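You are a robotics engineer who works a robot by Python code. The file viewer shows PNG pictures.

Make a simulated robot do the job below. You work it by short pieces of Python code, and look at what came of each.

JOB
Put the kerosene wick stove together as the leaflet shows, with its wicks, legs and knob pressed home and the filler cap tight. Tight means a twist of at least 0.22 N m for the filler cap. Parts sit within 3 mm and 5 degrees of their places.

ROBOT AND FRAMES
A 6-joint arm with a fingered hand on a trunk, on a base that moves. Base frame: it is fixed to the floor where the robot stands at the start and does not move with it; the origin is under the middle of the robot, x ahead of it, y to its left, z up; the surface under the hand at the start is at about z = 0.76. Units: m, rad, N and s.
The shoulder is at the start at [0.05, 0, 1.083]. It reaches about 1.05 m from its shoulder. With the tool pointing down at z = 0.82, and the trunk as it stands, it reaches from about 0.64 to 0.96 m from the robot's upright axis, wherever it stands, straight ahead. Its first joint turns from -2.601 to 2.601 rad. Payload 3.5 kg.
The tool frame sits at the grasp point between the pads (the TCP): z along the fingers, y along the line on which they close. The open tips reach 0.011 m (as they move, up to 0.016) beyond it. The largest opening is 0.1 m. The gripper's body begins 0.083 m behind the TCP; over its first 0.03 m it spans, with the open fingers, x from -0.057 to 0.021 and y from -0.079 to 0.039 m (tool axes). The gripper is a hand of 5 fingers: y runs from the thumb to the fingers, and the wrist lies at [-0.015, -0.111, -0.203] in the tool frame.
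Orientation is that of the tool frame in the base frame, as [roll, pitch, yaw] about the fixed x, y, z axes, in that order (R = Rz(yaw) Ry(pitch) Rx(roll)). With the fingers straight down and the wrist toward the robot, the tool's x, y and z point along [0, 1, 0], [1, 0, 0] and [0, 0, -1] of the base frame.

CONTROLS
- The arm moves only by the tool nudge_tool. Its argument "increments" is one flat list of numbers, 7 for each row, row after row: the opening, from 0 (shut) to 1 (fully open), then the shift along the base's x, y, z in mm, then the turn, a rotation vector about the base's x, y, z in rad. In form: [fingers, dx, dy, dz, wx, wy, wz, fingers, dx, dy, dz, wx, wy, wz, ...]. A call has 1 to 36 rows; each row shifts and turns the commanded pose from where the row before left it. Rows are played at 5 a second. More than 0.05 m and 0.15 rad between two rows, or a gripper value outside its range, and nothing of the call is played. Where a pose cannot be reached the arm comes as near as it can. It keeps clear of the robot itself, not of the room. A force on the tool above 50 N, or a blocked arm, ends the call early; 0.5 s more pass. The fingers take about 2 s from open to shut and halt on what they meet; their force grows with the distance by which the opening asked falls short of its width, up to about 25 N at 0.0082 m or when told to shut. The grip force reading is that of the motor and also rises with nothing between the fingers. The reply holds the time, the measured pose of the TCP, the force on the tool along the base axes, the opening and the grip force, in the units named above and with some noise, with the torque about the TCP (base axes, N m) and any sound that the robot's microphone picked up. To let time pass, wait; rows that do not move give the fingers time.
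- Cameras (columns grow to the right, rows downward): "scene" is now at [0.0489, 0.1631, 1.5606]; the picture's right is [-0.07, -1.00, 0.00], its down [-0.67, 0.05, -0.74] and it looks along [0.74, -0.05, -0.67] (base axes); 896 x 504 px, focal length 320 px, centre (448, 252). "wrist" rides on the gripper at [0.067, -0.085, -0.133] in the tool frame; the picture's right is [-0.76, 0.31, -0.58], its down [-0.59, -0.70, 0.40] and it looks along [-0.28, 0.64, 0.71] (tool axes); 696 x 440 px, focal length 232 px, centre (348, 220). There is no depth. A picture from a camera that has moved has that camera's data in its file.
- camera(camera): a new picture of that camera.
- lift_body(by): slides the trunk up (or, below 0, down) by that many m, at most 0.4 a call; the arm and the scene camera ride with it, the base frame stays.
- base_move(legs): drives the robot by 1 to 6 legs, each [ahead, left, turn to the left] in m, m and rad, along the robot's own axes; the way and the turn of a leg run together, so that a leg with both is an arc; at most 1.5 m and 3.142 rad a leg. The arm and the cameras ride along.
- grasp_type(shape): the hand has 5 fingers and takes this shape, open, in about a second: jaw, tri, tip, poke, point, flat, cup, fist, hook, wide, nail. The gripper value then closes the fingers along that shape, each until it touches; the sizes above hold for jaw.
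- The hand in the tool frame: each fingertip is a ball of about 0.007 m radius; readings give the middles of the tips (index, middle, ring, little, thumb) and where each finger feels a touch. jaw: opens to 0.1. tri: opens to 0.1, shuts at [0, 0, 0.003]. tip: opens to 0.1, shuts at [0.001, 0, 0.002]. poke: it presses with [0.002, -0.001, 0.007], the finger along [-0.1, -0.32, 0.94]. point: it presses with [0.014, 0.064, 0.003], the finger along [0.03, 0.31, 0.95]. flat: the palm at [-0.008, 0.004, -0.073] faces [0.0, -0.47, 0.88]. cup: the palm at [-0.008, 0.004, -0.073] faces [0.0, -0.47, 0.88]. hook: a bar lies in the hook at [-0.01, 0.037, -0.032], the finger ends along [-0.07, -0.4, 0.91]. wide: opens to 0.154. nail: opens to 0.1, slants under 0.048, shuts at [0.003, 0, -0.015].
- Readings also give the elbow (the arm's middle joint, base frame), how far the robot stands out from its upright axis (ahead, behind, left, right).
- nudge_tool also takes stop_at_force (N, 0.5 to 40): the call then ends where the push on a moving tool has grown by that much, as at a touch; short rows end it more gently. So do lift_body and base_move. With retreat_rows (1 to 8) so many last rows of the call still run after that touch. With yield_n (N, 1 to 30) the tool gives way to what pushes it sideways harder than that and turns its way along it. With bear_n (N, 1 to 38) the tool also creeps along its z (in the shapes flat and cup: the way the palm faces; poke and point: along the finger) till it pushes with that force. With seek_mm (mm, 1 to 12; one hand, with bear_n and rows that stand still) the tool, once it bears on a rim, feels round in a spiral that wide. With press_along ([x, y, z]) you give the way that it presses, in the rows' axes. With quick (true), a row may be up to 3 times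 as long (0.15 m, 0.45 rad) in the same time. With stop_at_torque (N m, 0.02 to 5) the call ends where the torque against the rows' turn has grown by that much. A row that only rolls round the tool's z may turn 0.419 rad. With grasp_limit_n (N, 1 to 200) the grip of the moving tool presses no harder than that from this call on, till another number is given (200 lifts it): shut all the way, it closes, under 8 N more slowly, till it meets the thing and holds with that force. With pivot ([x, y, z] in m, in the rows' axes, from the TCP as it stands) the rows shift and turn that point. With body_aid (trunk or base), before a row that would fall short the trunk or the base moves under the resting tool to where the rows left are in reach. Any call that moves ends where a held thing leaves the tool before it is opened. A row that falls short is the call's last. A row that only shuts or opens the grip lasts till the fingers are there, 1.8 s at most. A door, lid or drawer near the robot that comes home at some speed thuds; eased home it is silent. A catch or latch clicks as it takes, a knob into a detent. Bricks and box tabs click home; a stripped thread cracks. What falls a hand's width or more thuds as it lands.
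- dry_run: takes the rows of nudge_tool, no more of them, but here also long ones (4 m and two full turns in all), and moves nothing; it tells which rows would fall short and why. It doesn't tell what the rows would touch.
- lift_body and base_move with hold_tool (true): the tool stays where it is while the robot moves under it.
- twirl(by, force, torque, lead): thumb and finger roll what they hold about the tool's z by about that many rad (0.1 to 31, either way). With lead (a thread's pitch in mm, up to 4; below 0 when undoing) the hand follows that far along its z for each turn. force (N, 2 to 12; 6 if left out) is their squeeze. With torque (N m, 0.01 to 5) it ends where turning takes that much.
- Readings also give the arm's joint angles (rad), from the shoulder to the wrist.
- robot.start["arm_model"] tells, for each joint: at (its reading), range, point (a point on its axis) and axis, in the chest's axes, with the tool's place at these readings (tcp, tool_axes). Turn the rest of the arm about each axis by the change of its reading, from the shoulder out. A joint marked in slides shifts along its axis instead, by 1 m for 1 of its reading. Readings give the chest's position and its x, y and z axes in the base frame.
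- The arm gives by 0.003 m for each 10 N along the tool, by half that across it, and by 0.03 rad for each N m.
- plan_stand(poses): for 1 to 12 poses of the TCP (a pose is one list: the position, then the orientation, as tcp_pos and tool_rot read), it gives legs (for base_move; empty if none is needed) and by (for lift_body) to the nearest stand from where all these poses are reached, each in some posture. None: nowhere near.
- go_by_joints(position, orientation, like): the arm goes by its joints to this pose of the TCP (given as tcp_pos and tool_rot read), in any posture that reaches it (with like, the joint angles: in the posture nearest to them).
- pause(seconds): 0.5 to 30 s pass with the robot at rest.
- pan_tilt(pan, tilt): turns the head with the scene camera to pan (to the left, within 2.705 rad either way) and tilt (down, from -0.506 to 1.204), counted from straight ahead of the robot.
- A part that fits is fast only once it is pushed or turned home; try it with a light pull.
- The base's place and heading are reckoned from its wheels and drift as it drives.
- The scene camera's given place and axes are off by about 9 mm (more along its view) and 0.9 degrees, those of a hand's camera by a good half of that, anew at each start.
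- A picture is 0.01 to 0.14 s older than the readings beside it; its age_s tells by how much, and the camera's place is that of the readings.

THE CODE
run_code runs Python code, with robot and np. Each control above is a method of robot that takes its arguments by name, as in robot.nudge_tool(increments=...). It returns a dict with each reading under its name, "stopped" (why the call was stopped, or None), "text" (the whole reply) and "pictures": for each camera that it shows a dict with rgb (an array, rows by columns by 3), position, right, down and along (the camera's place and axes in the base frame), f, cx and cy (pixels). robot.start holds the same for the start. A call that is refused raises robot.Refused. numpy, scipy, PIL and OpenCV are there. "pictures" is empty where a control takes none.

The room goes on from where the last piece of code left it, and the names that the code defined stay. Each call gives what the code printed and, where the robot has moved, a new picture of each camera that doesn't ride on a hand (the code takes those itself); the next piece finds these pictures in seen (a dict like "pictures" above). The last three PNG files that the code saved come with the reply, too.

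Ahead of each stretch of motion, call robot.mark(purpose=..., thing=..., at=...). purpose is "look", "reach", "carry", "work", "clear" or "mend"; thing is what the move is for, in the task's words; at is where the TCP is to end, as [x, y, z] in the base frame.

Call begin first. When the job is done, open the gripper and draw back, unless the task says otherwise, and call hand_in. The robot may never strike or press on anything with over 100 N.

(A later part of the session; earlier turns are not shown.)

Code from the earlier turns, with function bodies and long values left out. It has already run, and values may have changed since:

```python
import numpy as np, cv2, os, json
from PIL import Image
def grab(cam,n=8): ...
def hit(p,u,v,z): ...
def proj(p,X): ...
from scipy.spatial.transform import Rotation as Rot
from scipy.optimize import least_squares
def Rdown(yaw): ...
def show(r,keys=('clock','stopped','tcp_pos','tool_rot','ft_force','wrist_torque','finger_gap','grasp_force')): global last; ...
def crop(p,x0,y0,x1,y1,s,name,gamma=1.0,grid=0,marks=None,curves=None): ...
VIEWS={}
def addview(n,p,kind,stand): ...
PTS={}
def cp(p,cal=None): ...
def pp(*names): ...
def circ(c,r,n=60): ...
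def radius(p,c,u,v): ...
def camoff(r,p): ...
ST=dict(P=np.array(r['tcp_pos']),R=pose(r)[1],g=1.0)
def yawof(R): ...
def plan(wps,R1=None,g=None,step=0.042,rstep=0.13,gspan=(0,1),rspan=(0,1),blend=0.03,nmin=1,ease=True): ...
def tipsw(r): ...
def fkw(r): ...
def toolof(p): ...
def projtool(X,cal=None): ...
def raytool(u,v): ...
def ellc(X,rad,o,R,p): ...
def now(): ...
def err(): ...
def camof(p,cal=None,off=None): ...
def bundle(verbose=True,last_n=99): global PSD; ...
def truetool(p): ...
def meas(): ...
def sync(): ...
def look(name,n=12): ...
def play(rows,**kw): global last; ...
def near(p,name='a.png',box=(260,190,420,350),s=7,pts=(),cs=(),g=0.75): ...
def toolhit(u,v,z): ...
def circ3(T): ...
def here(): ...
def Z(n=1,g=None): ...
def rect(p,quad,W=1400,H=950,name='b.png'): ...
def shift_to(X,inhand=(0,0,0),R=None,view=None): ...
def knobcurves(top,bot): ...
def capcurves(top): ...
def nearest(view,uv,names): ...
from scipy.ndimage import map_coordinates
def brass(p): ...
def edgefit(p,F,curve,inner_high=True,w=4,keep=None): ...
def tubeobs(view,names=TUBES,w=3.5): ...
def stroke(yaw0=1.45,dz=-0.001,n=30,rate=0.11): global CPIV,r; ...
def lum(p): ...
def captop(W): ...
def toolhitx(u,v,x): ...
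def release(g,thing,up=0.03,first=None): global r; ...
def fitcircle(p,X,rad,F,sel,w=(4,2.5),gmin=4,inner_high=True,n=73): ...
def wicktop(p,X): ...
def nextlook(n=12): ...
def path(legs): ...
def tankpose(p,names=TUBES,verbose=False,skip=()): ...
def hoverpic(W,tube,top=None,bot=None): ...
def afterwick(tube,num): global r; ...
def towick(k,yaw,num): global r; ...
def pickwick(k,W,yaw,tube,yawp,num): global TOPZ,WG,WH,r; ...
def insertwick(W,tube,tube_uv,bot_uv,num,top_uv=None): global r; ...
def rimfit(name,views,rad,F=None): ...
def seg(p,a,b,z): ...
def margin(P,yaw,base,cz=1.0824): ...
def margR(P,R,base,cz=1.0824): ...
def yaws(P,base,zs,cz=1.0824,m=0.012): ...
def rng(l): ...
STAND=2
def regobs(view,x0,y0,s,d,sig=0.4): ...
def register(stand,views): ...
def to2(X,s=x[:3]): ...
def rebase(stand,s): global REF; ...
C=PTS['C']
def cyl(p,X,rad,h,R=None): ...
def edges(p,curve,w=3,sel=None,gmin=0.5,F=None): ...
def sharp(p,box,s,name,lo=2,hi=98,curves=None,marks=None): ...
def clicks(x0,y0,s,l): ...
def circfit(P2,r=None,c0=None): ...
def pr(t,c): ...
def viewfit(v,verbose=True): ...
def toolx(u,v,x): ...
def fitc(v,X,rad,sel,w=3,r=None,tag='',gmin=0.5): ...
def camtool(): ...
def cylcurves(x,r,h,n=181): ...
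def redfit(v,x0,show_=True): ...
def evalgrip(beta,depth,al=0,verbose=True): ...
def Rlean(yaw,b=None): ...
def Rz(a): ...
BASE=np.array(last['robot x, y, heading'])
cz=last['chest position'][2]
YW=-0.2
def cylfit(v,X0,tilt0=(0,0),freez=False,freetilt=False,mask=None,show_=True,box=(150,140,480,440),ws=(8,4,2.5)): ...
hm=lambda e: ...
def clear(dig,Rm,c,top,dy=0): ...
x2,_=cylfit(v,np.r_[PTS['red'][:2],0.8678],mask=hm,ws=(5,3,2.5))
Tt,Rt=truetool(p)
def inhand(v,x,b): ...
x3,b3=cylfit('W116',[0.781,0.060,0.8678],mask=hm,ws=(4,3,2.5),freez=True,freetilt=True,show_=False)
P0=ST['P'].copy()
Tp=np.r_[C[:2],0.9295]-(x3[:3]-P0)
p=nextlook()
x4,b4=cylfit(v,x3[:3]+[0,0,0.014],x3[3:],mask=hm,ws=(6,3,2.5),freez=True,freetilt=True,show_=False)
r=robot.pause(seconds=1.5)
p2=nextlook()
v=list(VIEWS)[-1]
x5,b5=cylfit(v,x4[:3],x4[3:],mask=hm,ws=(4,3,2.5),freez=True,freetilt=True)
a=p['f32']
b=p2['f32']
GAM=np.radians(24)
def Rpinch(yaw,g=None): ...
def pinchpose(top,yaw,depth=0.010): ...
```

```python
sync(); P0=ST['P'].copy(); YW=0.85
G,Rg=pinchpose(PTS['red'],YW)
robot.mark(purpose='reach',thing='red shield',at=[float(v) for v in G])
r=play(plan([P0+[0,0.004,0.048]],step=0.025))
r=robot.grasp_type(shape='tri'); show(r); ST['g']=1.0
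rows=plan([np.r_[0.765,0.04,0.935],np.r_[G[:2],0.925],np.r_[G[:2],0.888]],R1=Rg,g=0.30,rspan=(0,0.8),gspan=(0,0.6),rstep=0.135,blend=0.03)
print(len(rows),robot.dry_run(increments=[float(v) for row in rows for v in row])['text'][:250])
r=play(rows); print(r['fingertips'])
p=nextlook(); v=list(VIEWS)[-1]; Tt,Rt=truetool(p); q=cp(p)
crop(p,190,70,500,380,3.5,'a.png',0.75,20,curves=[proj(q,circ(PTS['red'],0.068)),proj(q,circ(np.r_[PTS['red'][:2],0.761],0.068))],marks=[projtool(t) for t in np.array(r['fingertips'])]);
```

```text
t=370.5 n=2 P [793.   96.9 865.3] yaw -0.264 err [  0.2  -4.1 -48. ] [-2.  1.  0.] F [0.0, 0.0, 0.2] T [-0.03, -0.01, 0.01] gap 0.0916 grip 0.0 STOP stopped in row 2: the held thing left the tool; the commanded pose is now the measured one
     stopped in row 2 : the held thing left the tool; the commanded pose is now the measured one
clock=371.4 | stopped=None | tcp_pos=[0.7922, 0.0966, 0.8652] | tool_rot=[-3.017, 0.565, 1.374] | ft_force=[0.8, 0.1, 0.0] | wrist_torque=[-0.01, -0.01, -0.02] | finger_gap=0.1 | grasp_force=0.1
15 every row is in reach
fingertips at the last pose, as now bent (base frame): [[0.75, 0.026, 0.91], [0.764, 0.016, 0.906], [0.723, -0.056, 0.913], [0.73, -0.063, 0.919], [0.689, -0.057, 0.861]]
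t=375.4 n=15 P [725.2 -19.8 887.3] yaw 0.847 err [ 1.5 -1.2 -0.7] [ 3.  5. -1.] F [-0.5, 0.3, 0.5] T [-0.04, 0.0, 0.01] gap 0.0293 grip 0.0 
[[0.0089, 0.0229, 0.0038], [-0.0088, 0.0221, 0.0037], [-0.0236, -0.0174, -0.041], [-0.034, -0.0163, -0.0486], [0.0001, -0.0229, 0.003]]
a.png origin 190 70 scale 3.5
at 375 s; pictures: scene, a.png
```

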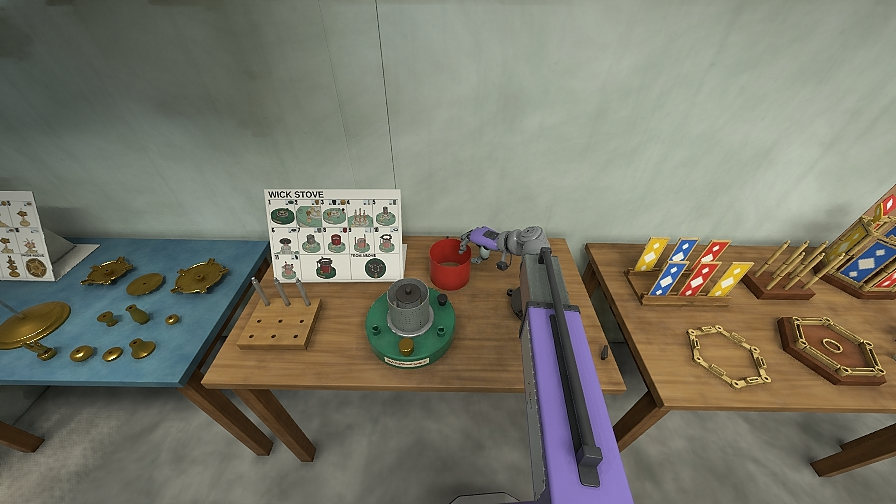

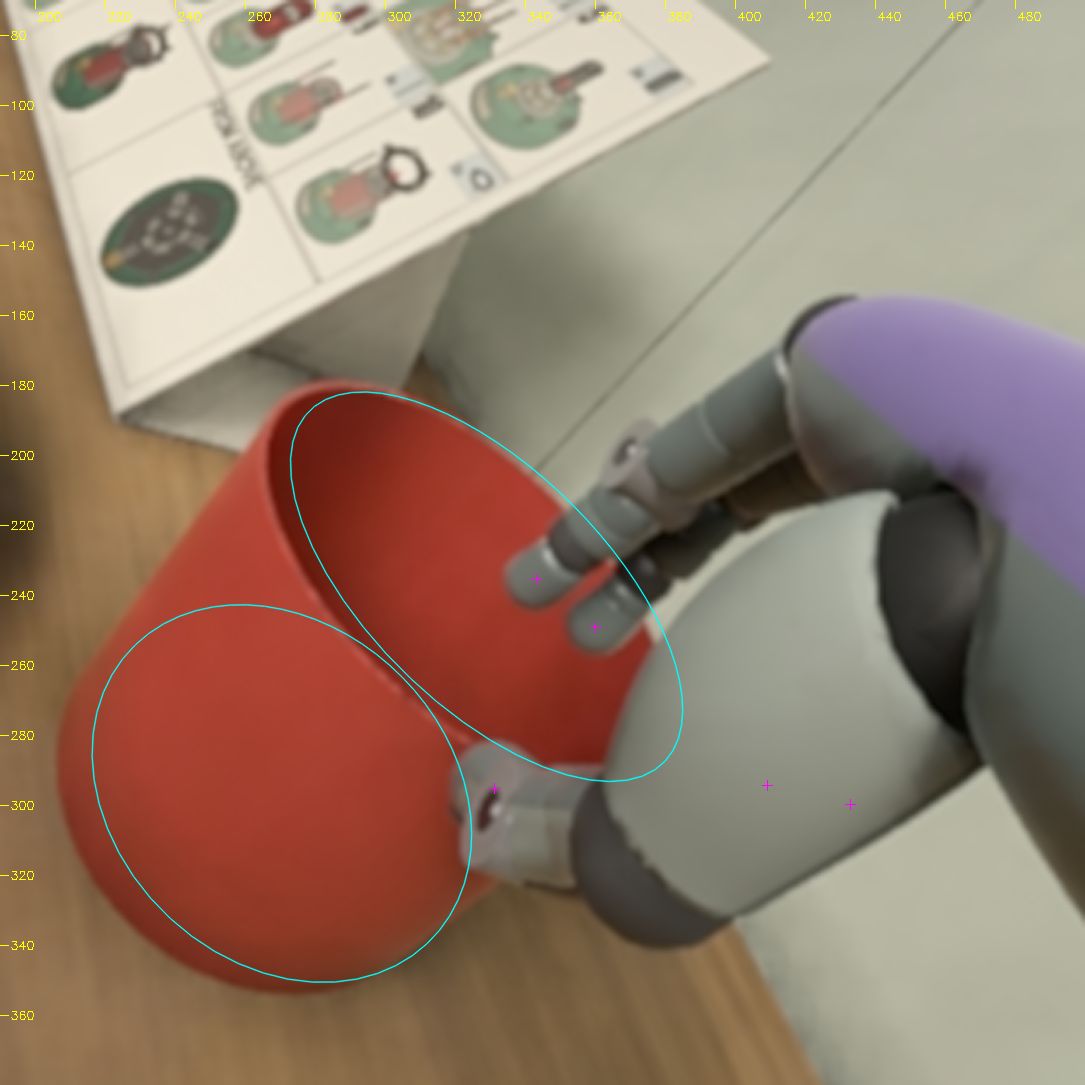

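```python
HANDPOLY=np.float32([(315,290),(326,278),(360,282),(370,258),(348,258),(330,240),(340,215),(366,186),(410,150),(520,150),(520,300),(400,338),(375,345),(345,330),(316,320)])
x1,b1=cylfit(v,PTS['red']+[-0.007,0,0],mask=hm,ws=(8,4,2.5),freez=True,box=(190,130,450,380))
x1f,b1f=cylfit(v,x1[:3],mask=hm,ws=(3,2.5),freez=True,freetilt=True,show_=False)
SC=grab('scene',8); addview('SC',SC,'scene',STAND); q=cp(SC)
crop(SC,350,190,620,380,4.5,'b.png',0.8,20,curves=[proj(q,circ(x1[:3],0.068)),proj(q,circ(np.r_[C[:2],0.9245],0.054)),proj(q,circ(PTS['C'],0.125))],marks=[proj(q,PTS[k]) for k in('p1','p2','p3')]);
```

```text
W119 top [761.3  33.1 866. ] tilt deg [0. 0.] bottom [761.3  33.1 758.5] n [47, 70, 30, 12] res 0.20
a.png origin 190 130 scale 3.5
W119 top [761.2  32.5 865.9] tilt deg [ 0.45 -0.11] bottom [761.4  33.4 758.4] n [47, 70, 30, 13] res 0.19
b.png origin 350 190 scale 4.5
at 375 s; pictures: a.png, b.png
```

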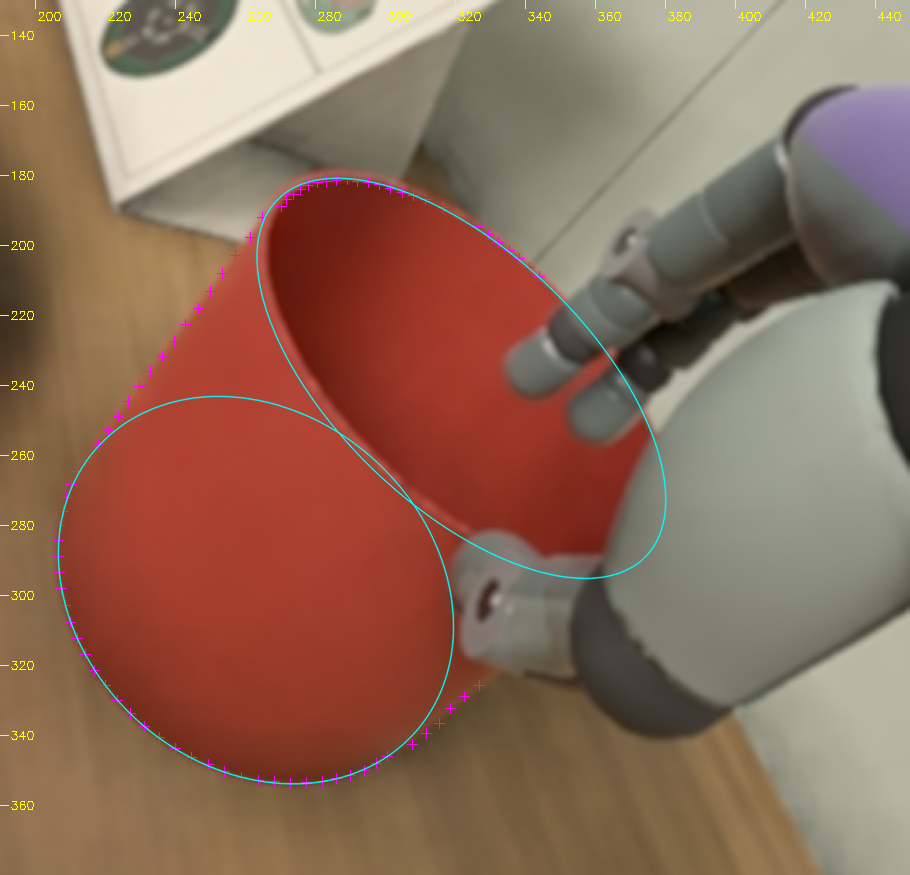

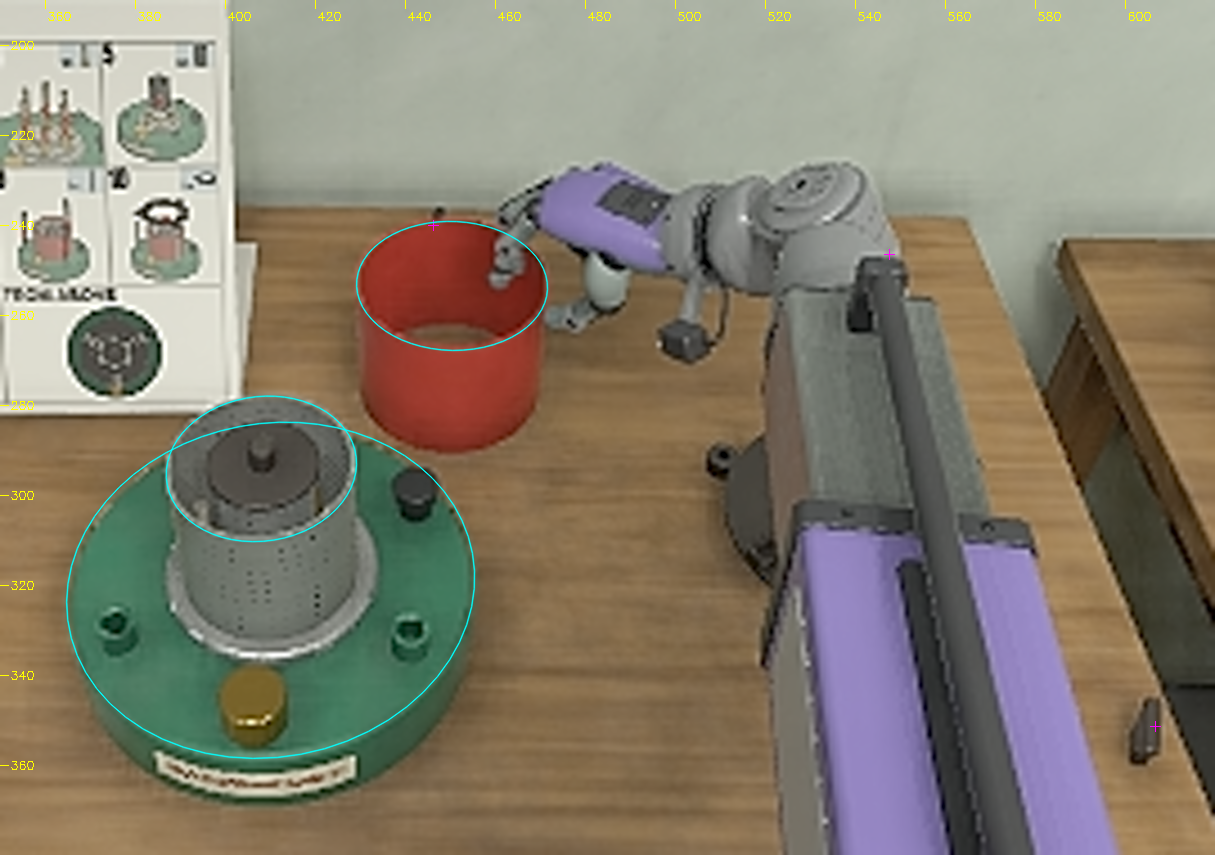

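```python
PTS['red']=np.array([0.7606,0.0325,0.8678])
G,Rg=pinchpose(PTS['red'],YW); sync()
robot.mark(purpose='reach',thing='red shield',at=[float(v) for v in G])
r=play(plan([G+[0,0,0.02],G],R1=Rg,step=0.01,blend=0.01),stop_at_force=3)
if not r['stopped']:
    r=play(Z(1,0.0)+Z(4,0.0),grasp_limit_n=200); print(r['fingertips'])
p=nextlook(); v=list(VIEWS)[-1]
HANDPOLY=np.float32([(318,270),(326,258),(332,236),(342,215),(366,186),(410,150),(520,150),(520,300),(400,330),(375,335),(345,318),(320,305)])
x3,b3=cylfit(v,PTS['red'],mask=hm,ws=(6,3,2.5),freez=True,freetilt=True,box=(190,130,450,380)); inhand(v,x3,b3);
```

```text
t=377.1 n=5 P [714.6 -17.8 861.4] yaw 0.849 err [-1.   0.9  0.6] [ 4. -3. -0.] F [0.1, 0.0, -0.6] T [0.0, 0.03, 0.04] gap 0.0292 grip 0.1 
t=379.7 n=5 P [714.  -17.  860.8] yaw 0.852 err [-1.7  1.7  0. ] [ 0. -0.  2.] F [-0.4, 0.4, -0.9] T [-0.14, 0.08, -0.03] gap 0.0001 grip 24.1 
     mean force : [0.02, 0.24, 0.03]
     touch : [[0.0077, 0.0034, -0.005], [-0.0091, 0.001, 0.0024], None, None, [-0.001, -0.0018, 0.0028]]
[[0.0072, 0.0056, 0.0014], [-0.0083, 0.0053, 0.0026], [-0.0238, -0.0192, -0.0526], [-0.0305, -0.0175, -0.0602], [-0.0014, -0.0059, 0.0009]]
W120 top [752.4  38.4 869.3] tilt deg [ 3.08 -3.19] bottom [758.4  44.2 762.1] n [51, 58, 26, 0] res 0.14
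a.png origin 190 130 scale 3.5
   in hand top [ 7.5 64.6 19.6] bottom [  6.9  28.5 120.8]
at 380 s; pictures: scene, a.png
```

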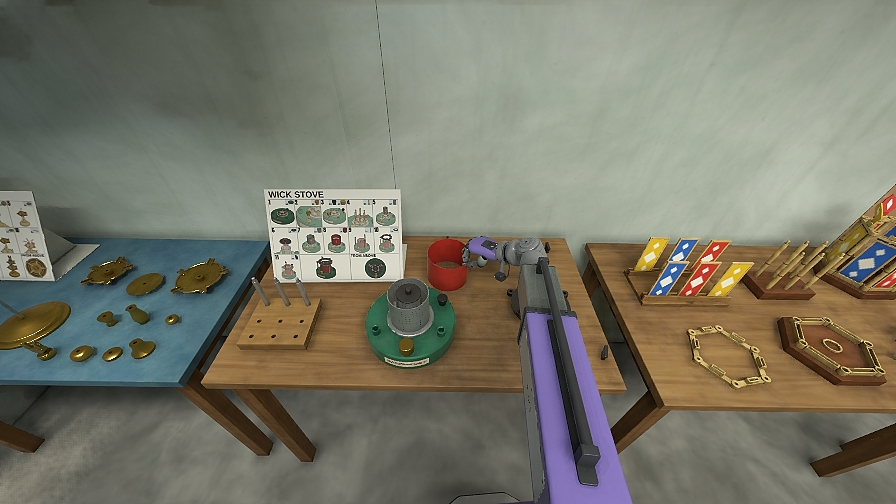

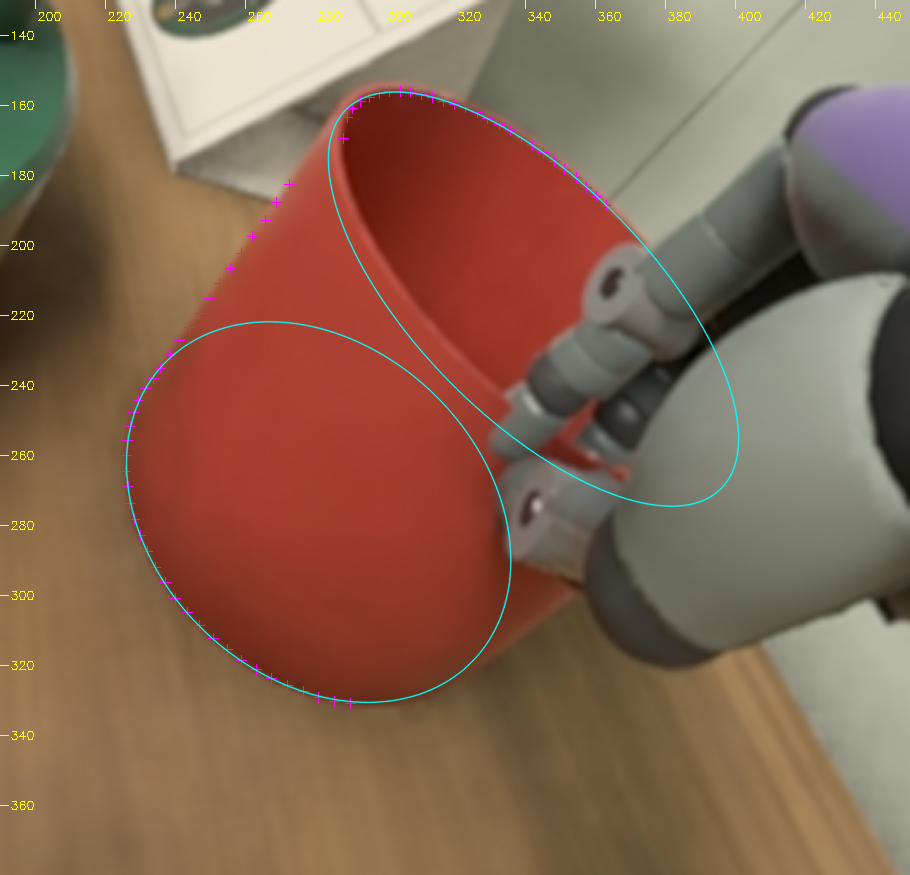

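```python
sync(); P0=ST['P'].copy(); Tp,Rp=pinchpose(np.r_[C[:2],0.9295],1.55)
robot.mark(purpose='carry',thing='red shield',at=[float(v) for v in Tp])
r=play(plan([P0+[0,0,0.02]],step=0.008)+Z(3)); print(r['fingertips'])
p=nextlook(); v=list(VIEWS)[-1]
def cylfit2(v,x0,mask,ws=(5,3,2),show_=True,box=(190,130,450,380),free=(0,1,2,3,4),name='a.png'):
    p=VIEWS[v]; q=cp(p); f_=p['f32']; x=np.array(x0,float); H=0.1068; RR=0.0681; RI=0.0662; free=list(free)
    a=np.linspace(0,2*np.pi,181); u=np.c_[np.cos(a),np.sin(a),0*a]
    def curves(x):
        Rm=Rot.from_rotvec([x[3],x[4],0]).as_matrix(); oc=Rm.T@(q['position']-x[:3]); a0=np.arctan2(oc[1],oc[0]); da=np.arccos(min(1,RR/np.hypot(*oc[:2])))
        cs=[u*RR,u*RR-[0,0,H],u*RI]+[np.array([np.cos(b)*RR,np.sin(b)*RR,0])-np.linspace(0.004,H-0.004,40)[:,None]*[0,0,1] for b in(a0-da,a0+da)]
        co=np.cos(a-a0); return [x[:3]+c@Rm.T for c in cs],[co<np.cos(da),co>np.cos(da),co>np.cos(da*0.9),np.ones(40,bool),np.ones(40,bool)]
    sat=(f_[...,0]-f_[...,1])
    for w in ws:
        cs,M=curves(x); E=[]
        for i,(c3,m) in enumerate(zip(cs,M)):
            c=proj(q,c3); cen=proj(q,x[:3]) if i==2 else proj(q,x[:3]-[0,0,H/2])
            t=np.gradient(c,axis=0); n=np.c_[t[:,1],-t[:,0]]; n/=np.linalg.norm(n,axis=1)[:,None]; n*=np.sign(((c-cen)*n).sum(1))[:,None]
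            s=np.arange(-w,w+.01,0.1); pts=c[:,None]+n[:,None]*s[None,:,None]; mc=lambda im:map_coordinates(im,[pts[...,1]-.5,pts[...,0]-.5],order=3,mode='nearest')
            g=np.gradient(mc(f_[...,1]),axis=1) if i==2 else np.gradient(mc(f_[...,1]-0.6*f_[...,0]),axis=1)
            k=g.argmax(1); e=c+n*s[k][:,None]; E.append((e,n,m&(k>2)&(k<len(s)-3)&(g.max(1)>0.25)&mask(e)&mask(c)))
        def f(y):
            xx=x.copy(); xx[free]=y; return np.concatenate([(((proj(q,c)-e)*n).sum(1))[ok] for c,(e,n,ok) in zip(curves(xx)[0],E)])
        s=least_squares(f,x[free],x_scale=np.array([1e-3]*3+[1e-2]*2)[free],loss='cauchy',f_scale=0.5); x[free]=s.x
    cs,M=curves(x); b=cs[1][:-1].mean(0)
    print(v,'top',(x[:3]*1000).round(1),'tilt deg',np.degrees(x[3:]).round(2),'bottom',(b*1000).round(1),'n',[int(e[2].sum()) for e in E],'res %.2f'%np.median(np.abs(s.fun)))
    if show_: crop(p,*box,4,name,0.75,20,curves=[proj(q,c) for c in cs[:2]],marks=np.concatenate([e[ok][::3] for e,n,ok in E]))
    return x,b
xa,ba=cylfit2('W119',[0.7606,0.0325,0.8678,0,0],lambda e:hm(e)&~((e[:,0]>310)&(e[:,1]>225)&(e[:,1]<325)),show_=False)
xa,ba=cylfit2('W120',[0.755,0.040,0.872,0.04,-0.04],hm,ws=(7,4,2.5,2),show_=False); inhand('W120',xa,ba)
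x4,b4=cylfit2(v,xa+[0,0,0.018,0,0],hm,ws=(8,5,3,2)); inhand(v,x4,b4);
```

```text
t=381.4 n=8 P [713.6 -16.2 880. ] yaw 0.850 err [-0.3  0.8 -0.8] [ 1.  1. -1.] F [-0.3, -0.5, -2.2] T [-0.1, 0.09, 0.02] gap 0.0001 grip 24.9 
     mean force : [-0.15, -0.26, -2.05]
     touch : [[0.008, 0.0046, -0.0068], [-0.0088, 0.0007, 0.0018], None, None, [0.0001, -0.0008, 0.0028]]
[[0.0081, 0.0056, 0.0016], [-0.0083, 0.0053, 0.0026], [-0.0228, -0.0188, -0.0545], [-0.0317, -0.0172, -0.0627], [0.0003, -0.0061, 0.0011]]
W119 top [760.5  32.3 867.7] tilt deg [-0.17  0.44] bottom [759.7  32.  760.9] n [51, 70, 36, 40, 16] res 0.19
W120 top [751.6  38.7 872.1] tilt deg [ 1.21 -2.09] bottom [755.5  40.9 765.4] n [53, 70, 34, 40, 8] res 0.19
   in hand top [ 8.3 65.5 16.8] bottom [  6.9  25.9 116. ]
W121 top [757.4  35.3 890.4] tilt deg [ 1.45 -0.28] bottom [757.9  38.  783.6] n [49, 70, 32, 40, 10] res 0.20
a.png origin 190 130 scale 4
   in hand top [ 1.  65.9 18. ] bottom [  2.3  24.6 116.5]
at 381 s; pictures: scene, a.png
```

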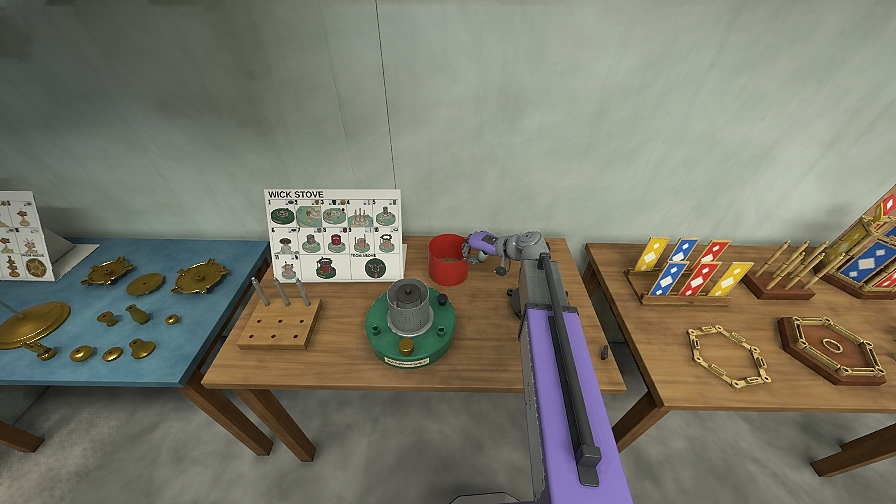

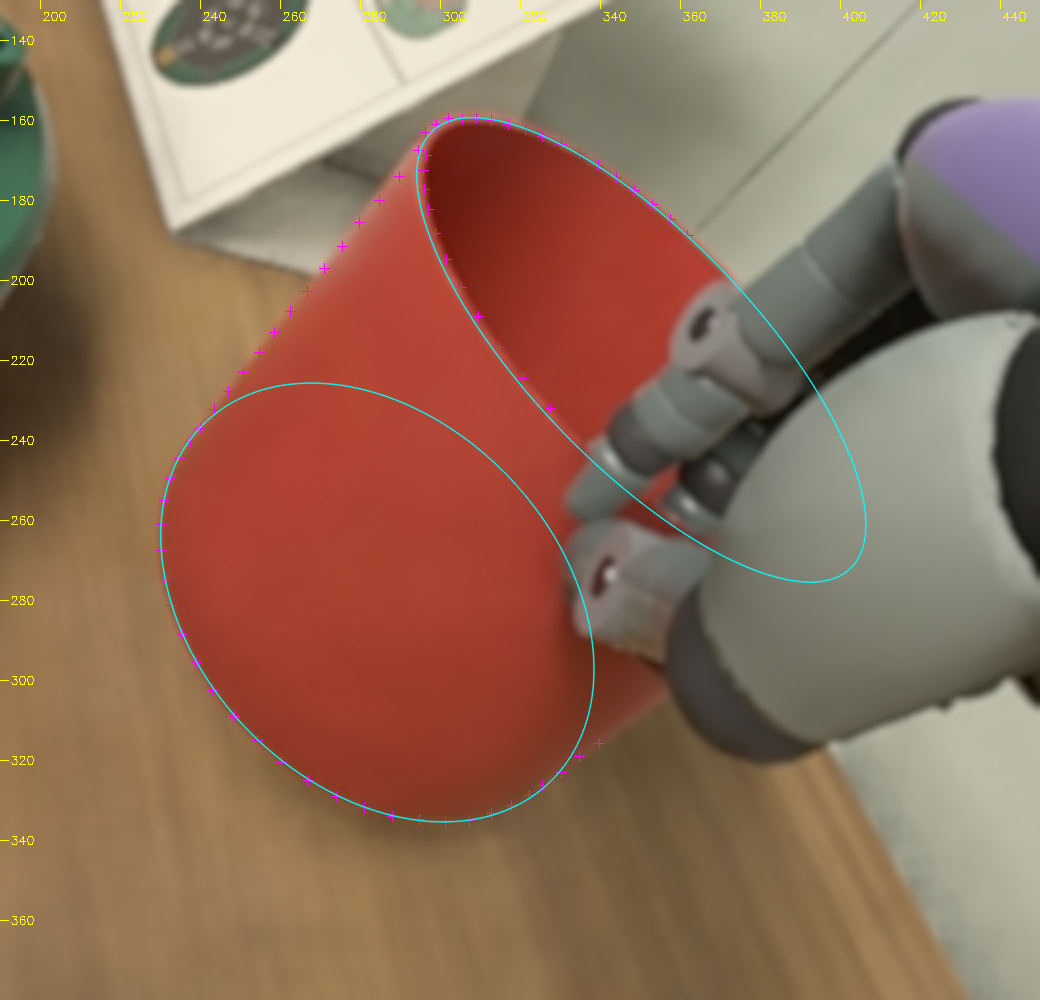

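```python
IT,IB=inhand(v,x4,b4)
def upright(R,IT,IB):
    a=R@(IB-IT); a/=np.linalg.norm(a); ax=np.cross(a,[0,0,-1.]); return Rot.from_rotvec(ax/max(np.linalg.norm(ax),1e-9)*np.arcsin(np.linalg.norm(ax))).as_matrix()@R
def trace(rows):
    P,R=ST['P'].copy(),ST['R'].copy(); out=[]
    for row in rows: P=P+np.array(row[1:4])/1000; R=Rot.from_rotvec(row[4:7]).as_matrix()@R; out.append((P,R))
    return out
sync(); P0=ST['P'].copy(); Rp=upright(Rpinch(1.55),IT,IB); H=np.r_[C[:2],0.950]-Rp@IB
rows=plan([np.r_[P0[0]-0.005,P0[1],1.0],np.r_[0.655,0.025,1.062],np.r_[H[0]+0.012,H[1]-0.006,1.06],H],R1=Rp,step=0.032,rstep=0.09,rspan=(0.15,0.92),blend=0.05)
for P,R in trace(rows): b=P+R@IB; print('%.0f/%.0f'%(np.linalg.norm(b[:2]-C[:2])*1000,b[2]*1000),end=' ')
d=robot.dry_run(increments=[float(v) for row in rows for v in row])['text']; print(d[:60])
assert d.startswith('every row')
r=play(rows); print(r['fingertips'])
p=nextlook(); v=list(VIEWS)[-1]; Tt,Rt=truetool(p)
def x_from(Tt,Rt,IT,IB):
    a=Rt@(IT-IB); a/=np.linalg.norm(a); return np.r_[Tt+Rt@IT,-a[1],a[0]]
x5,b5=cylfit2(v,x_from(Tt,Rt,IT,IB),hm,ws=(8,5,3,2),show_=False); inhand(v,x5,b5); q=cp(p)
crop(p,110,130,430,440,3.5,'a.png',0.75,20,curves=[proj(q,circ(b5,0.068)),proj(q,circ(np.r_[C[:2],0.9245],0.054)),proj(q,circ(np.r_[C[:2],0.829],0.064)),proj(q,circ(PTS['Sr'],0.0115)),proj(q,circ(PTS['Sl'],0.0115)),proj(q,circ(PTS['Sf'],0.0115))]);
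```

```text
in hand top [ 1.  65.9 18. ] bottom [  2.3  24.6 116.5]
241/795 240/822 236/851 227/880 211/907 188/931 159/948 127/959 93/963 59/963 24/960 6/955 0/950 would fall short: row 8, 9, 10, 11 (row 8: the arm would mee
Traceback (most recent call last):
  File "code148", line 13, in <module>
    assert d.startswith('every row')
           ~~~~~~~~~~~~^^^^^^^^^^^^^
AssertionError
at 381 s; pictures: scene
```

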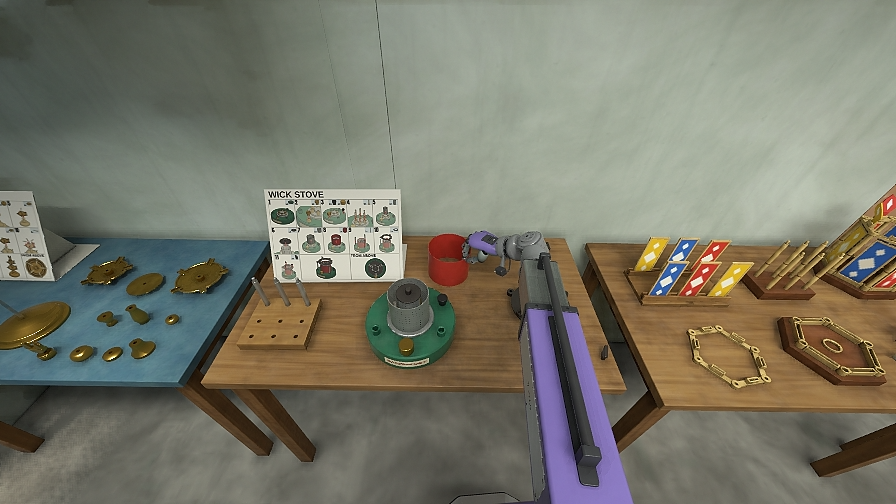

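```python
print(d)
def dry(rows): return robot.dry_run(increments=[float(v) for row in rows for v in row])['text'].split('\nfingertips')[0]
for yw in (1.3,1.35,1.4,1.45):
    Rp=upright(Rpinch(yw),IT,IB); H=np.r_[C[:2],0.950]-Rp@IB
    rows=plan([np.r_[P0[0]-0.005,P0[1],1.0],np.r_[0.655,0.025,1.062],np.r_[H[0]+0.012,H[1]-0.006,1.06],H,H-[0,0,0.13]],R1=Rp,step=0.032,rstep=0.09,rspan=(0.15,0.7),blend=0.05)
    print(yw,len(rows),'%.3f %.3f'%(margR(H,Rp,BASE,cz),margR(H-[0,0,0.13],Rp,BASE,cz)),dry(rows)[:400])
```

```text
would fall short: row 8, 9, 10, 11 (row 8: the arm would meet the robot's body; short by 0.007 m and 0.017 rad; no clear posture reaches the last pose from here; it does with the base 0.0 m ahead and -0.1 to the left; it does with the tool turned by [0.175, -0.175, -0.07] rad about the base axes; with body_aid the robot looks for a place from which the rows are in reach)
fingertips at the last pose, as now bent (base frame): [[0.538, 0.094, 1.049], [0.555, 0.093, 1.048], [0.568, 0.048, 1.092], [0.577, 0.047, 1.1], [0.546, 0.082, 1.045]]
1.3 17 0.020 0.008 every row is in reach
1.35 17 0.032 0.020 every row is in reach
1.4 17 0.044 0.032 would fall short: row 11, 12 (row 11: the arm would meet the robot's body; short by 0.022 m and 0.052 rad; another posture of the arm reaches the last pose; with body_aid the robot looks for a place from which the rows are in reach)
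1.45 17 0.056 0.045 would fall short: row 10, 11, 12 (row 10: the arm would meet the robot's body; short by 0.018 m and 0.035 rad; another posture of the arm reaches the last pose; with body_aid the robot looks for a place from which the rows are in reach)
at 381 s; pictures: scene
```

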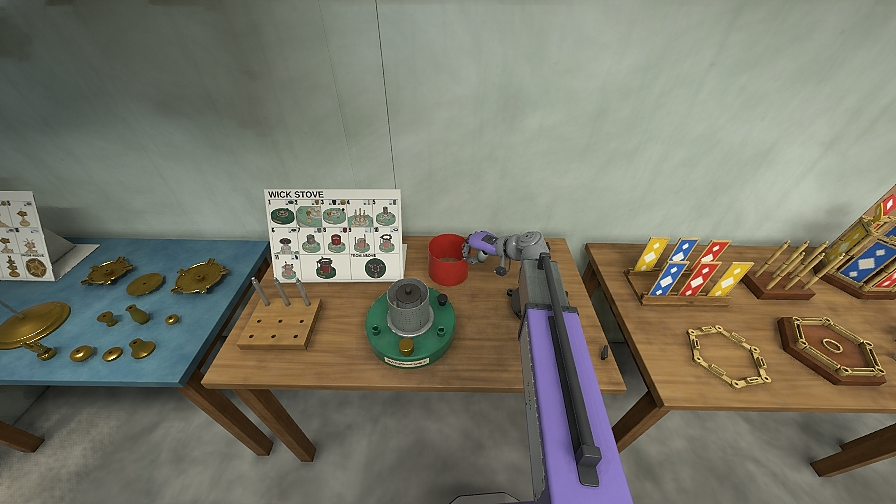

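```python
YP=1.32; Rp=upright(Rpinch(YP),IT,IB); H=np.r_[C[:2],0.950]-Rp@IB
robot.mark(purpose='carry',thing='red shield',at=[float(v) for v in H-[0,0,0.1275]])
rows=plan([np.r_[P0[0]-0.005,P0[1],1.0],np.r_[0.655,0.03,1.062],np.r_[H[0]+0.012,H[1]-0.006,1.06],H],R1=Rp,step=0.030,rstep=0.09,rspan=(0.15,0.92),blend=0.05)
for P,R in trace(rows): b=P+R@IB; print('%.0f/%.0f'%(np.linalg.norm(b[:2]-C[:2])*1000,b[2]*1000),end=' ')
d=dry(rows); print(d[:60])
assert d.startswith('every row')
r=play(rows); print(r['fingertips'])
p=nextlook(); v=list(VIEWS)[-1]; Tt,Rt=truetool(p)
def x_from(Tt,Rt,IT,IB):
    a=Rt@(IT-IB); a/=np.linalg.norm(a); return np.r_[Tt+Rt@IT,-a[1],a[0]]
x5,b5=cylfit2(v,x_from(Tt,Rt,IT,IB),hm,ws=(8,5,3,2),show_=False); inhand(v,x5,b5); q=cp(p)
crop(p,110,130,430,440,3.5,'a.png',0.75,20,curves=[proj(q,circ(b5,0.068)),proj(q,circ(np.r_[C[:2],0.9245],0.054)),proj(q,circ(np.r_[C[:2],0.829],0.064)),proj(q,circ(PTS['Sr'],0.0115)),proj(q,circ(PTS['Sl'],0.0115)),proj(q,circ(PTS['Sf'],0.0115))]);
```

```text
241/795 241/820 238/848 232/876 219/903 200/925 176/944 148/956 117/963 86/963 54/963 23/960 5/955 0/950 every row is in reach
t=384.7 n=14 P [ 532.8   89.9 1049.4] yaw 1.324 err [1.9 0.3 1.4] [-1. -8. -5.] F [-0.7, 0.2, -1.8] T [-0.1, 0.01, -0.04] gap 0.0001 grip 25.2 
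     touch : [[0.0083, 0.0031, -0.0065], [-0.0088, 0.0002, 0.0008], None, None, [-0.0009, -0.0017, 0.0035]]
[[0.0085, 0.0052, 0.0025], [-0.0085, 0.0036, 0.0026], [-0.023, -0.02, -0.0554], [-0.0317, -0.0164, -0.0631], [-0.0014, -0.0066, 0.0011]]
W122 top [ 548.2  155.4 1059.3] tilt deg [ 0.28 -1.32] bottom [550.7 155.9 952.6] n [46, 68, 32, 39, 9] res 0.20
   in hand top [ 1.4 65.9 16.9] bottom [  1.4  25.5 115.8]
a.png origin 110 130 scale 3.5
at 385 s; pictures: scene, a.png
```

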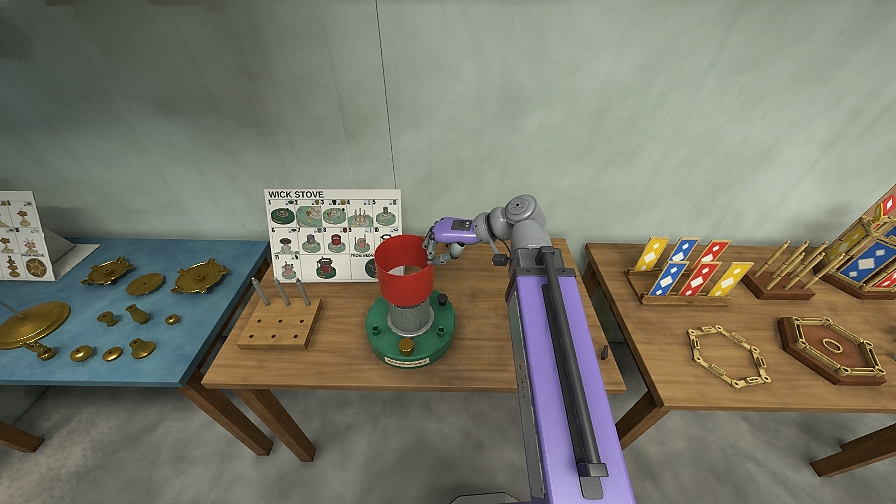

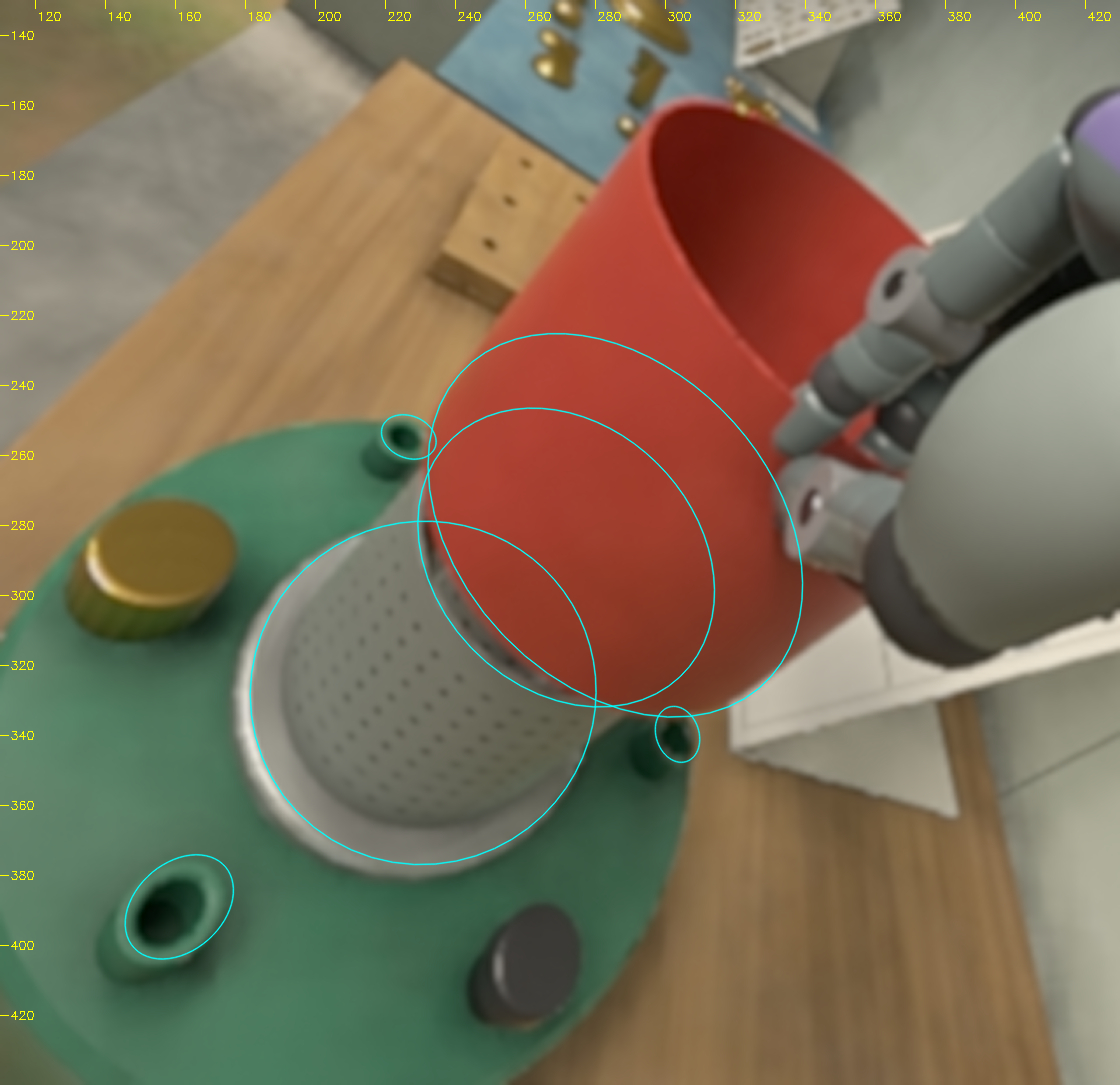

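```python
regobs(v,110,130,3.5,dict(Sl=(403,438),Sr=(176,906)),0.5); viewfit(v)
x5,b5=cylfit2(v,x5,hm,ws=(3,2),show_=False); IT,IB=inhand(v,x5,b5); Tt,Rt=truetool(VIEWS[v])
sync(); Rn=upright(ST['R'],IT,IB); dT=Tt-ST['P']; H=np.r_[C[:2],0.840]-Rn@IB-dT
rows=plan([np.r_[H[:2],ST['P'][2]-0.02],H],R1=Rn,step=0.02,rspan=(0,0.25),blend=0.01)
d=dry(rows); print(d[:60]); assert d.startswith('every row')
r=play(rows); print(r['fingertips'])
p=nextlook(); v=list(VIEWS)[-1]; Tt,Rt=truetool(p)
x6,b6=cylfit2(v,x_from(Tt,Rt,IT,IB),hm,ws=(5,3,2),show_=False); inhand(v,x6,b6); q=cp(p)
crop(p,110,130,430,440,3.5,'a.png',0.75,20,curves=[proj(q,circ(b6,0.068)),proj(q,circ(np.r_[C[:2],0.829],0.064)),proj(q,circ(PTS['Sr'],0.0115)),proj(q,circ(PTS['Sl'],0.0115)),proj(q,circ(PTS['Sf'],0.0115))]);
```

```text
W122 off [ 0.4 -0.2  0.5  0.6 -0.6 -0.8] {'Sl': [0.8, -0.4], 'Sr': [-0.2, 0.2]}
W122 top [ 548.7  155.2 1060. ] tilt deg [ 0.31 -1.36] bottom [551.3 155.8 953.2] n [46, 68, 32, 39, 9] res 0.19
   in hand top [ 1.4 65.8 16.8] bottom [  1.4  25.5 115.7]
every row is in reach
t=386.6 n=8 P [528.   88.7 936.6] yaw 1.321 err [-2.5 -1.5 -0.3] [0. 2. 7.] F [0.0, -0.7, -1.0] T [-0.11, 0.05, 0.0] gap 0.0001 grip 25.7 
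     touch : [[0.0077, 0.0035, -0.0051], [-0.0082, 0.0005, 0.0018], None, None, [-0.0011, -0.0019, 0.003]]
[[0.0085, 0.0052, 0.0025], [-0.0085, 0.0036, 0.0026], [-0.023, -0.02, -0.0554], [-0.0317, -0.0164, -0.0631], [-0.0008, -0.0069, 0.0025]]
W123 top [543.2 154.4 945.6] tilt deg [-0.03  0.06] bottom [543.1 154.3 838.8] n [50, 68, 27, 40, 9] res 0.21
   in hand top [ 1.4 65.8 17.1] bottom [  1.3  25.4 115.9]
a.png origin 110 130 scale 3.5
at 387 s; pictures: scene, a.png
```

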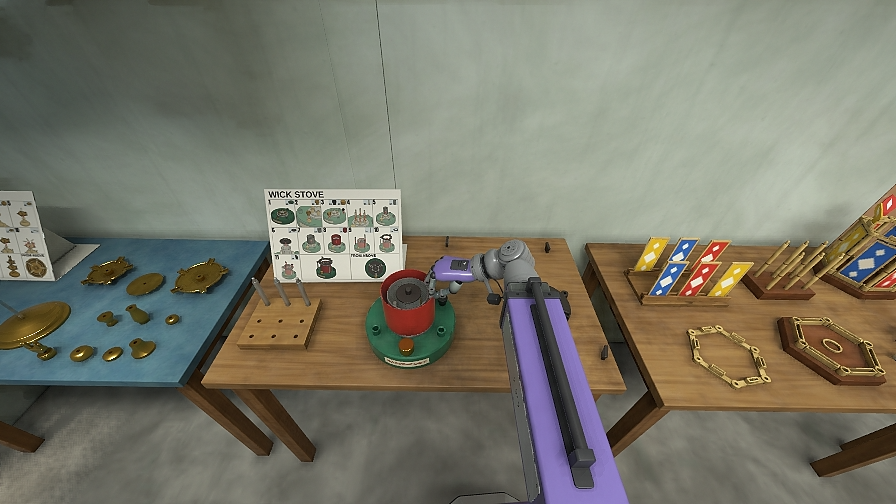

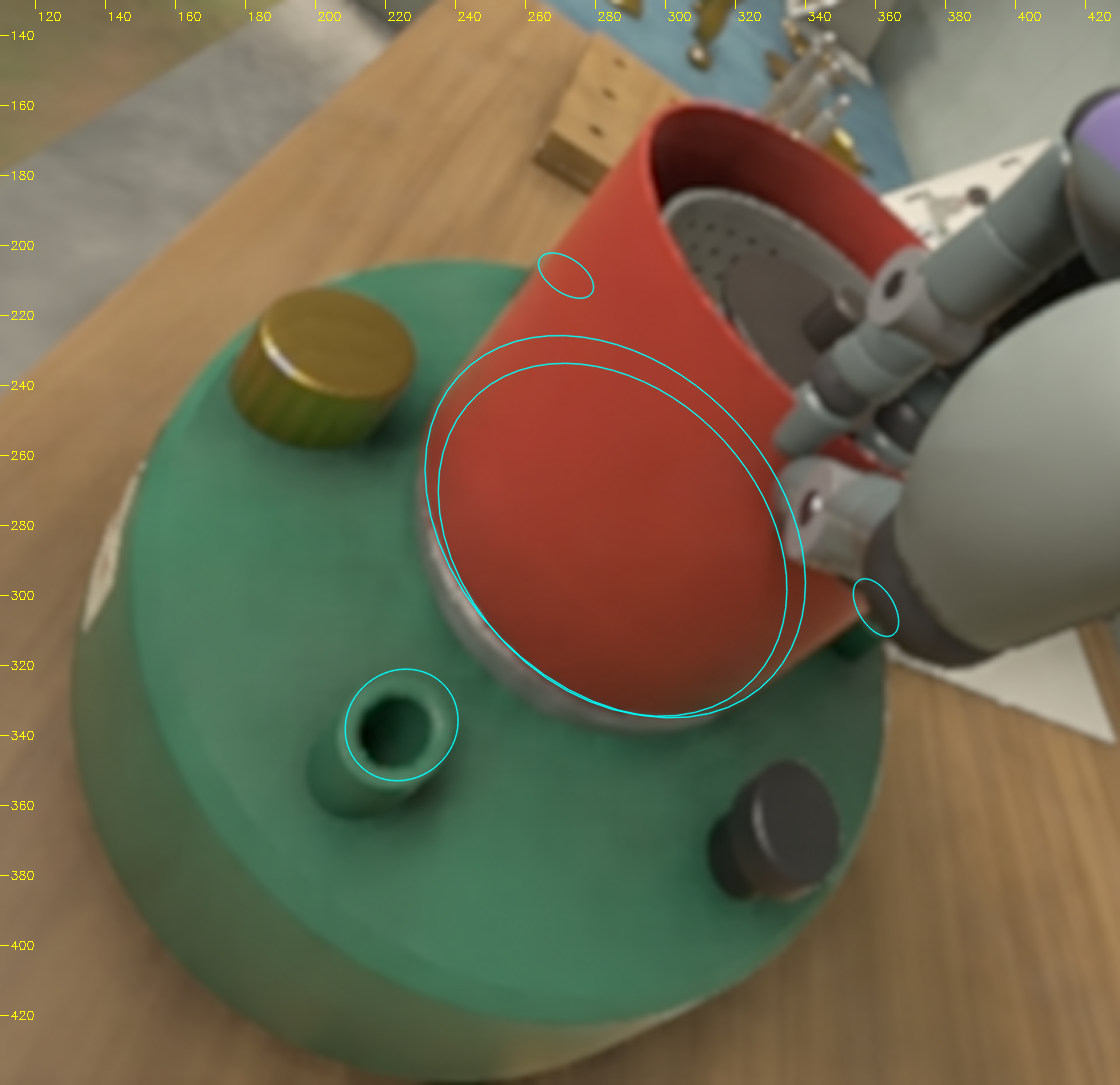

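```python
p=VIEWS['W123']; sharp(p,(190,250,340,370),7,'a.png',1,99)
regobs('W123',110,130,3.5,dict(Sr=(396,731)),0.35); viewfit('W123'); q=cp(p)
x6,b6=cylfit2('W123',x6,hm,ws=(3,2),show_=False)
f_=p['f32']; Fg=(f_[...,1]-f_[...,0])
for z in (0.8225,):
    e=edges(p,proj(q,circ(np.r_[C[:2],z],0.064,181)),3,lambda n,e:(n@np.array([-0.65,0.76])>0.35),0.2,Fg); P3=np.array([hit(q,*uv,z) for uv in e]); pr('step foot n=%d'%len(e),circfit(P3[:,:2],None,C[:2])); pr('  r64',circfit(P3[:,:2],0.064,C[:2]))
p2=VIEWS['W122']; q2=cp(p2); f_=p2['f32']; Fg=(f_[...,1]-f_[...,0])
e=edges(p2,proj(q2,circ(np.r_[C[:2],0.8225],0.064,181)),3,lambda n,e:(n@np.array([-0.65,0.76])>0.15),0.2,Fg); P3=np.array([hit(q2,*uv,0.8225) for uv in e]); pr('W122 step foot n=%d'%len(e),circfit(P3[:,:2],None,C[:2])); pr('  r64',circfit(P3[:,:2],0.064,C[:2]))
SD=grab('scene',8); addview('SD',SD,'scene',STAND); SD['off']=VIEWS['SB']['off']; qs=cp(SD)
crop(SD,360,255,470,365,10,'b.png',0.8,10,curves=[proj(qs,circ(x6[:3],0.068)),proj(qs,circ(b6,0.068)),proj(qs,circ(PTS['Sr'],0.0115)),proj(qs,circ(PTS['Sl'],0.0115))]);
print(truetool(p)[0],C)
```

```text
a.png origin 190 250 scale 7
W123 off [ 0.4  1.   0.5  0.9 -0.4  0.1] {'Sr': [0.1, -0.1]}
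W123 top [543.6 155.4 946.3] tilt deg [0.07 0.06] bottom [543.5 155.5 839.5] n [49, 69, 28, 40, 9] res 0.20
step foot n=31 [543.  149.8] r 60.2 res 1.07
  r64 [545.6 153.3] r 64.0 res 1.35
W122 step foot n=30 [547.1 156. ] r 67.1 res 0.12
  r64 [545.1 151.6] r 64.0 res 0.65
b.png origin 360 255 scale 10
[0.52834841 0.08978986 0.93722279] [0.5466082  0.15556683 0.8225    ]
at 387 s; pictures: a.png, b.png
```

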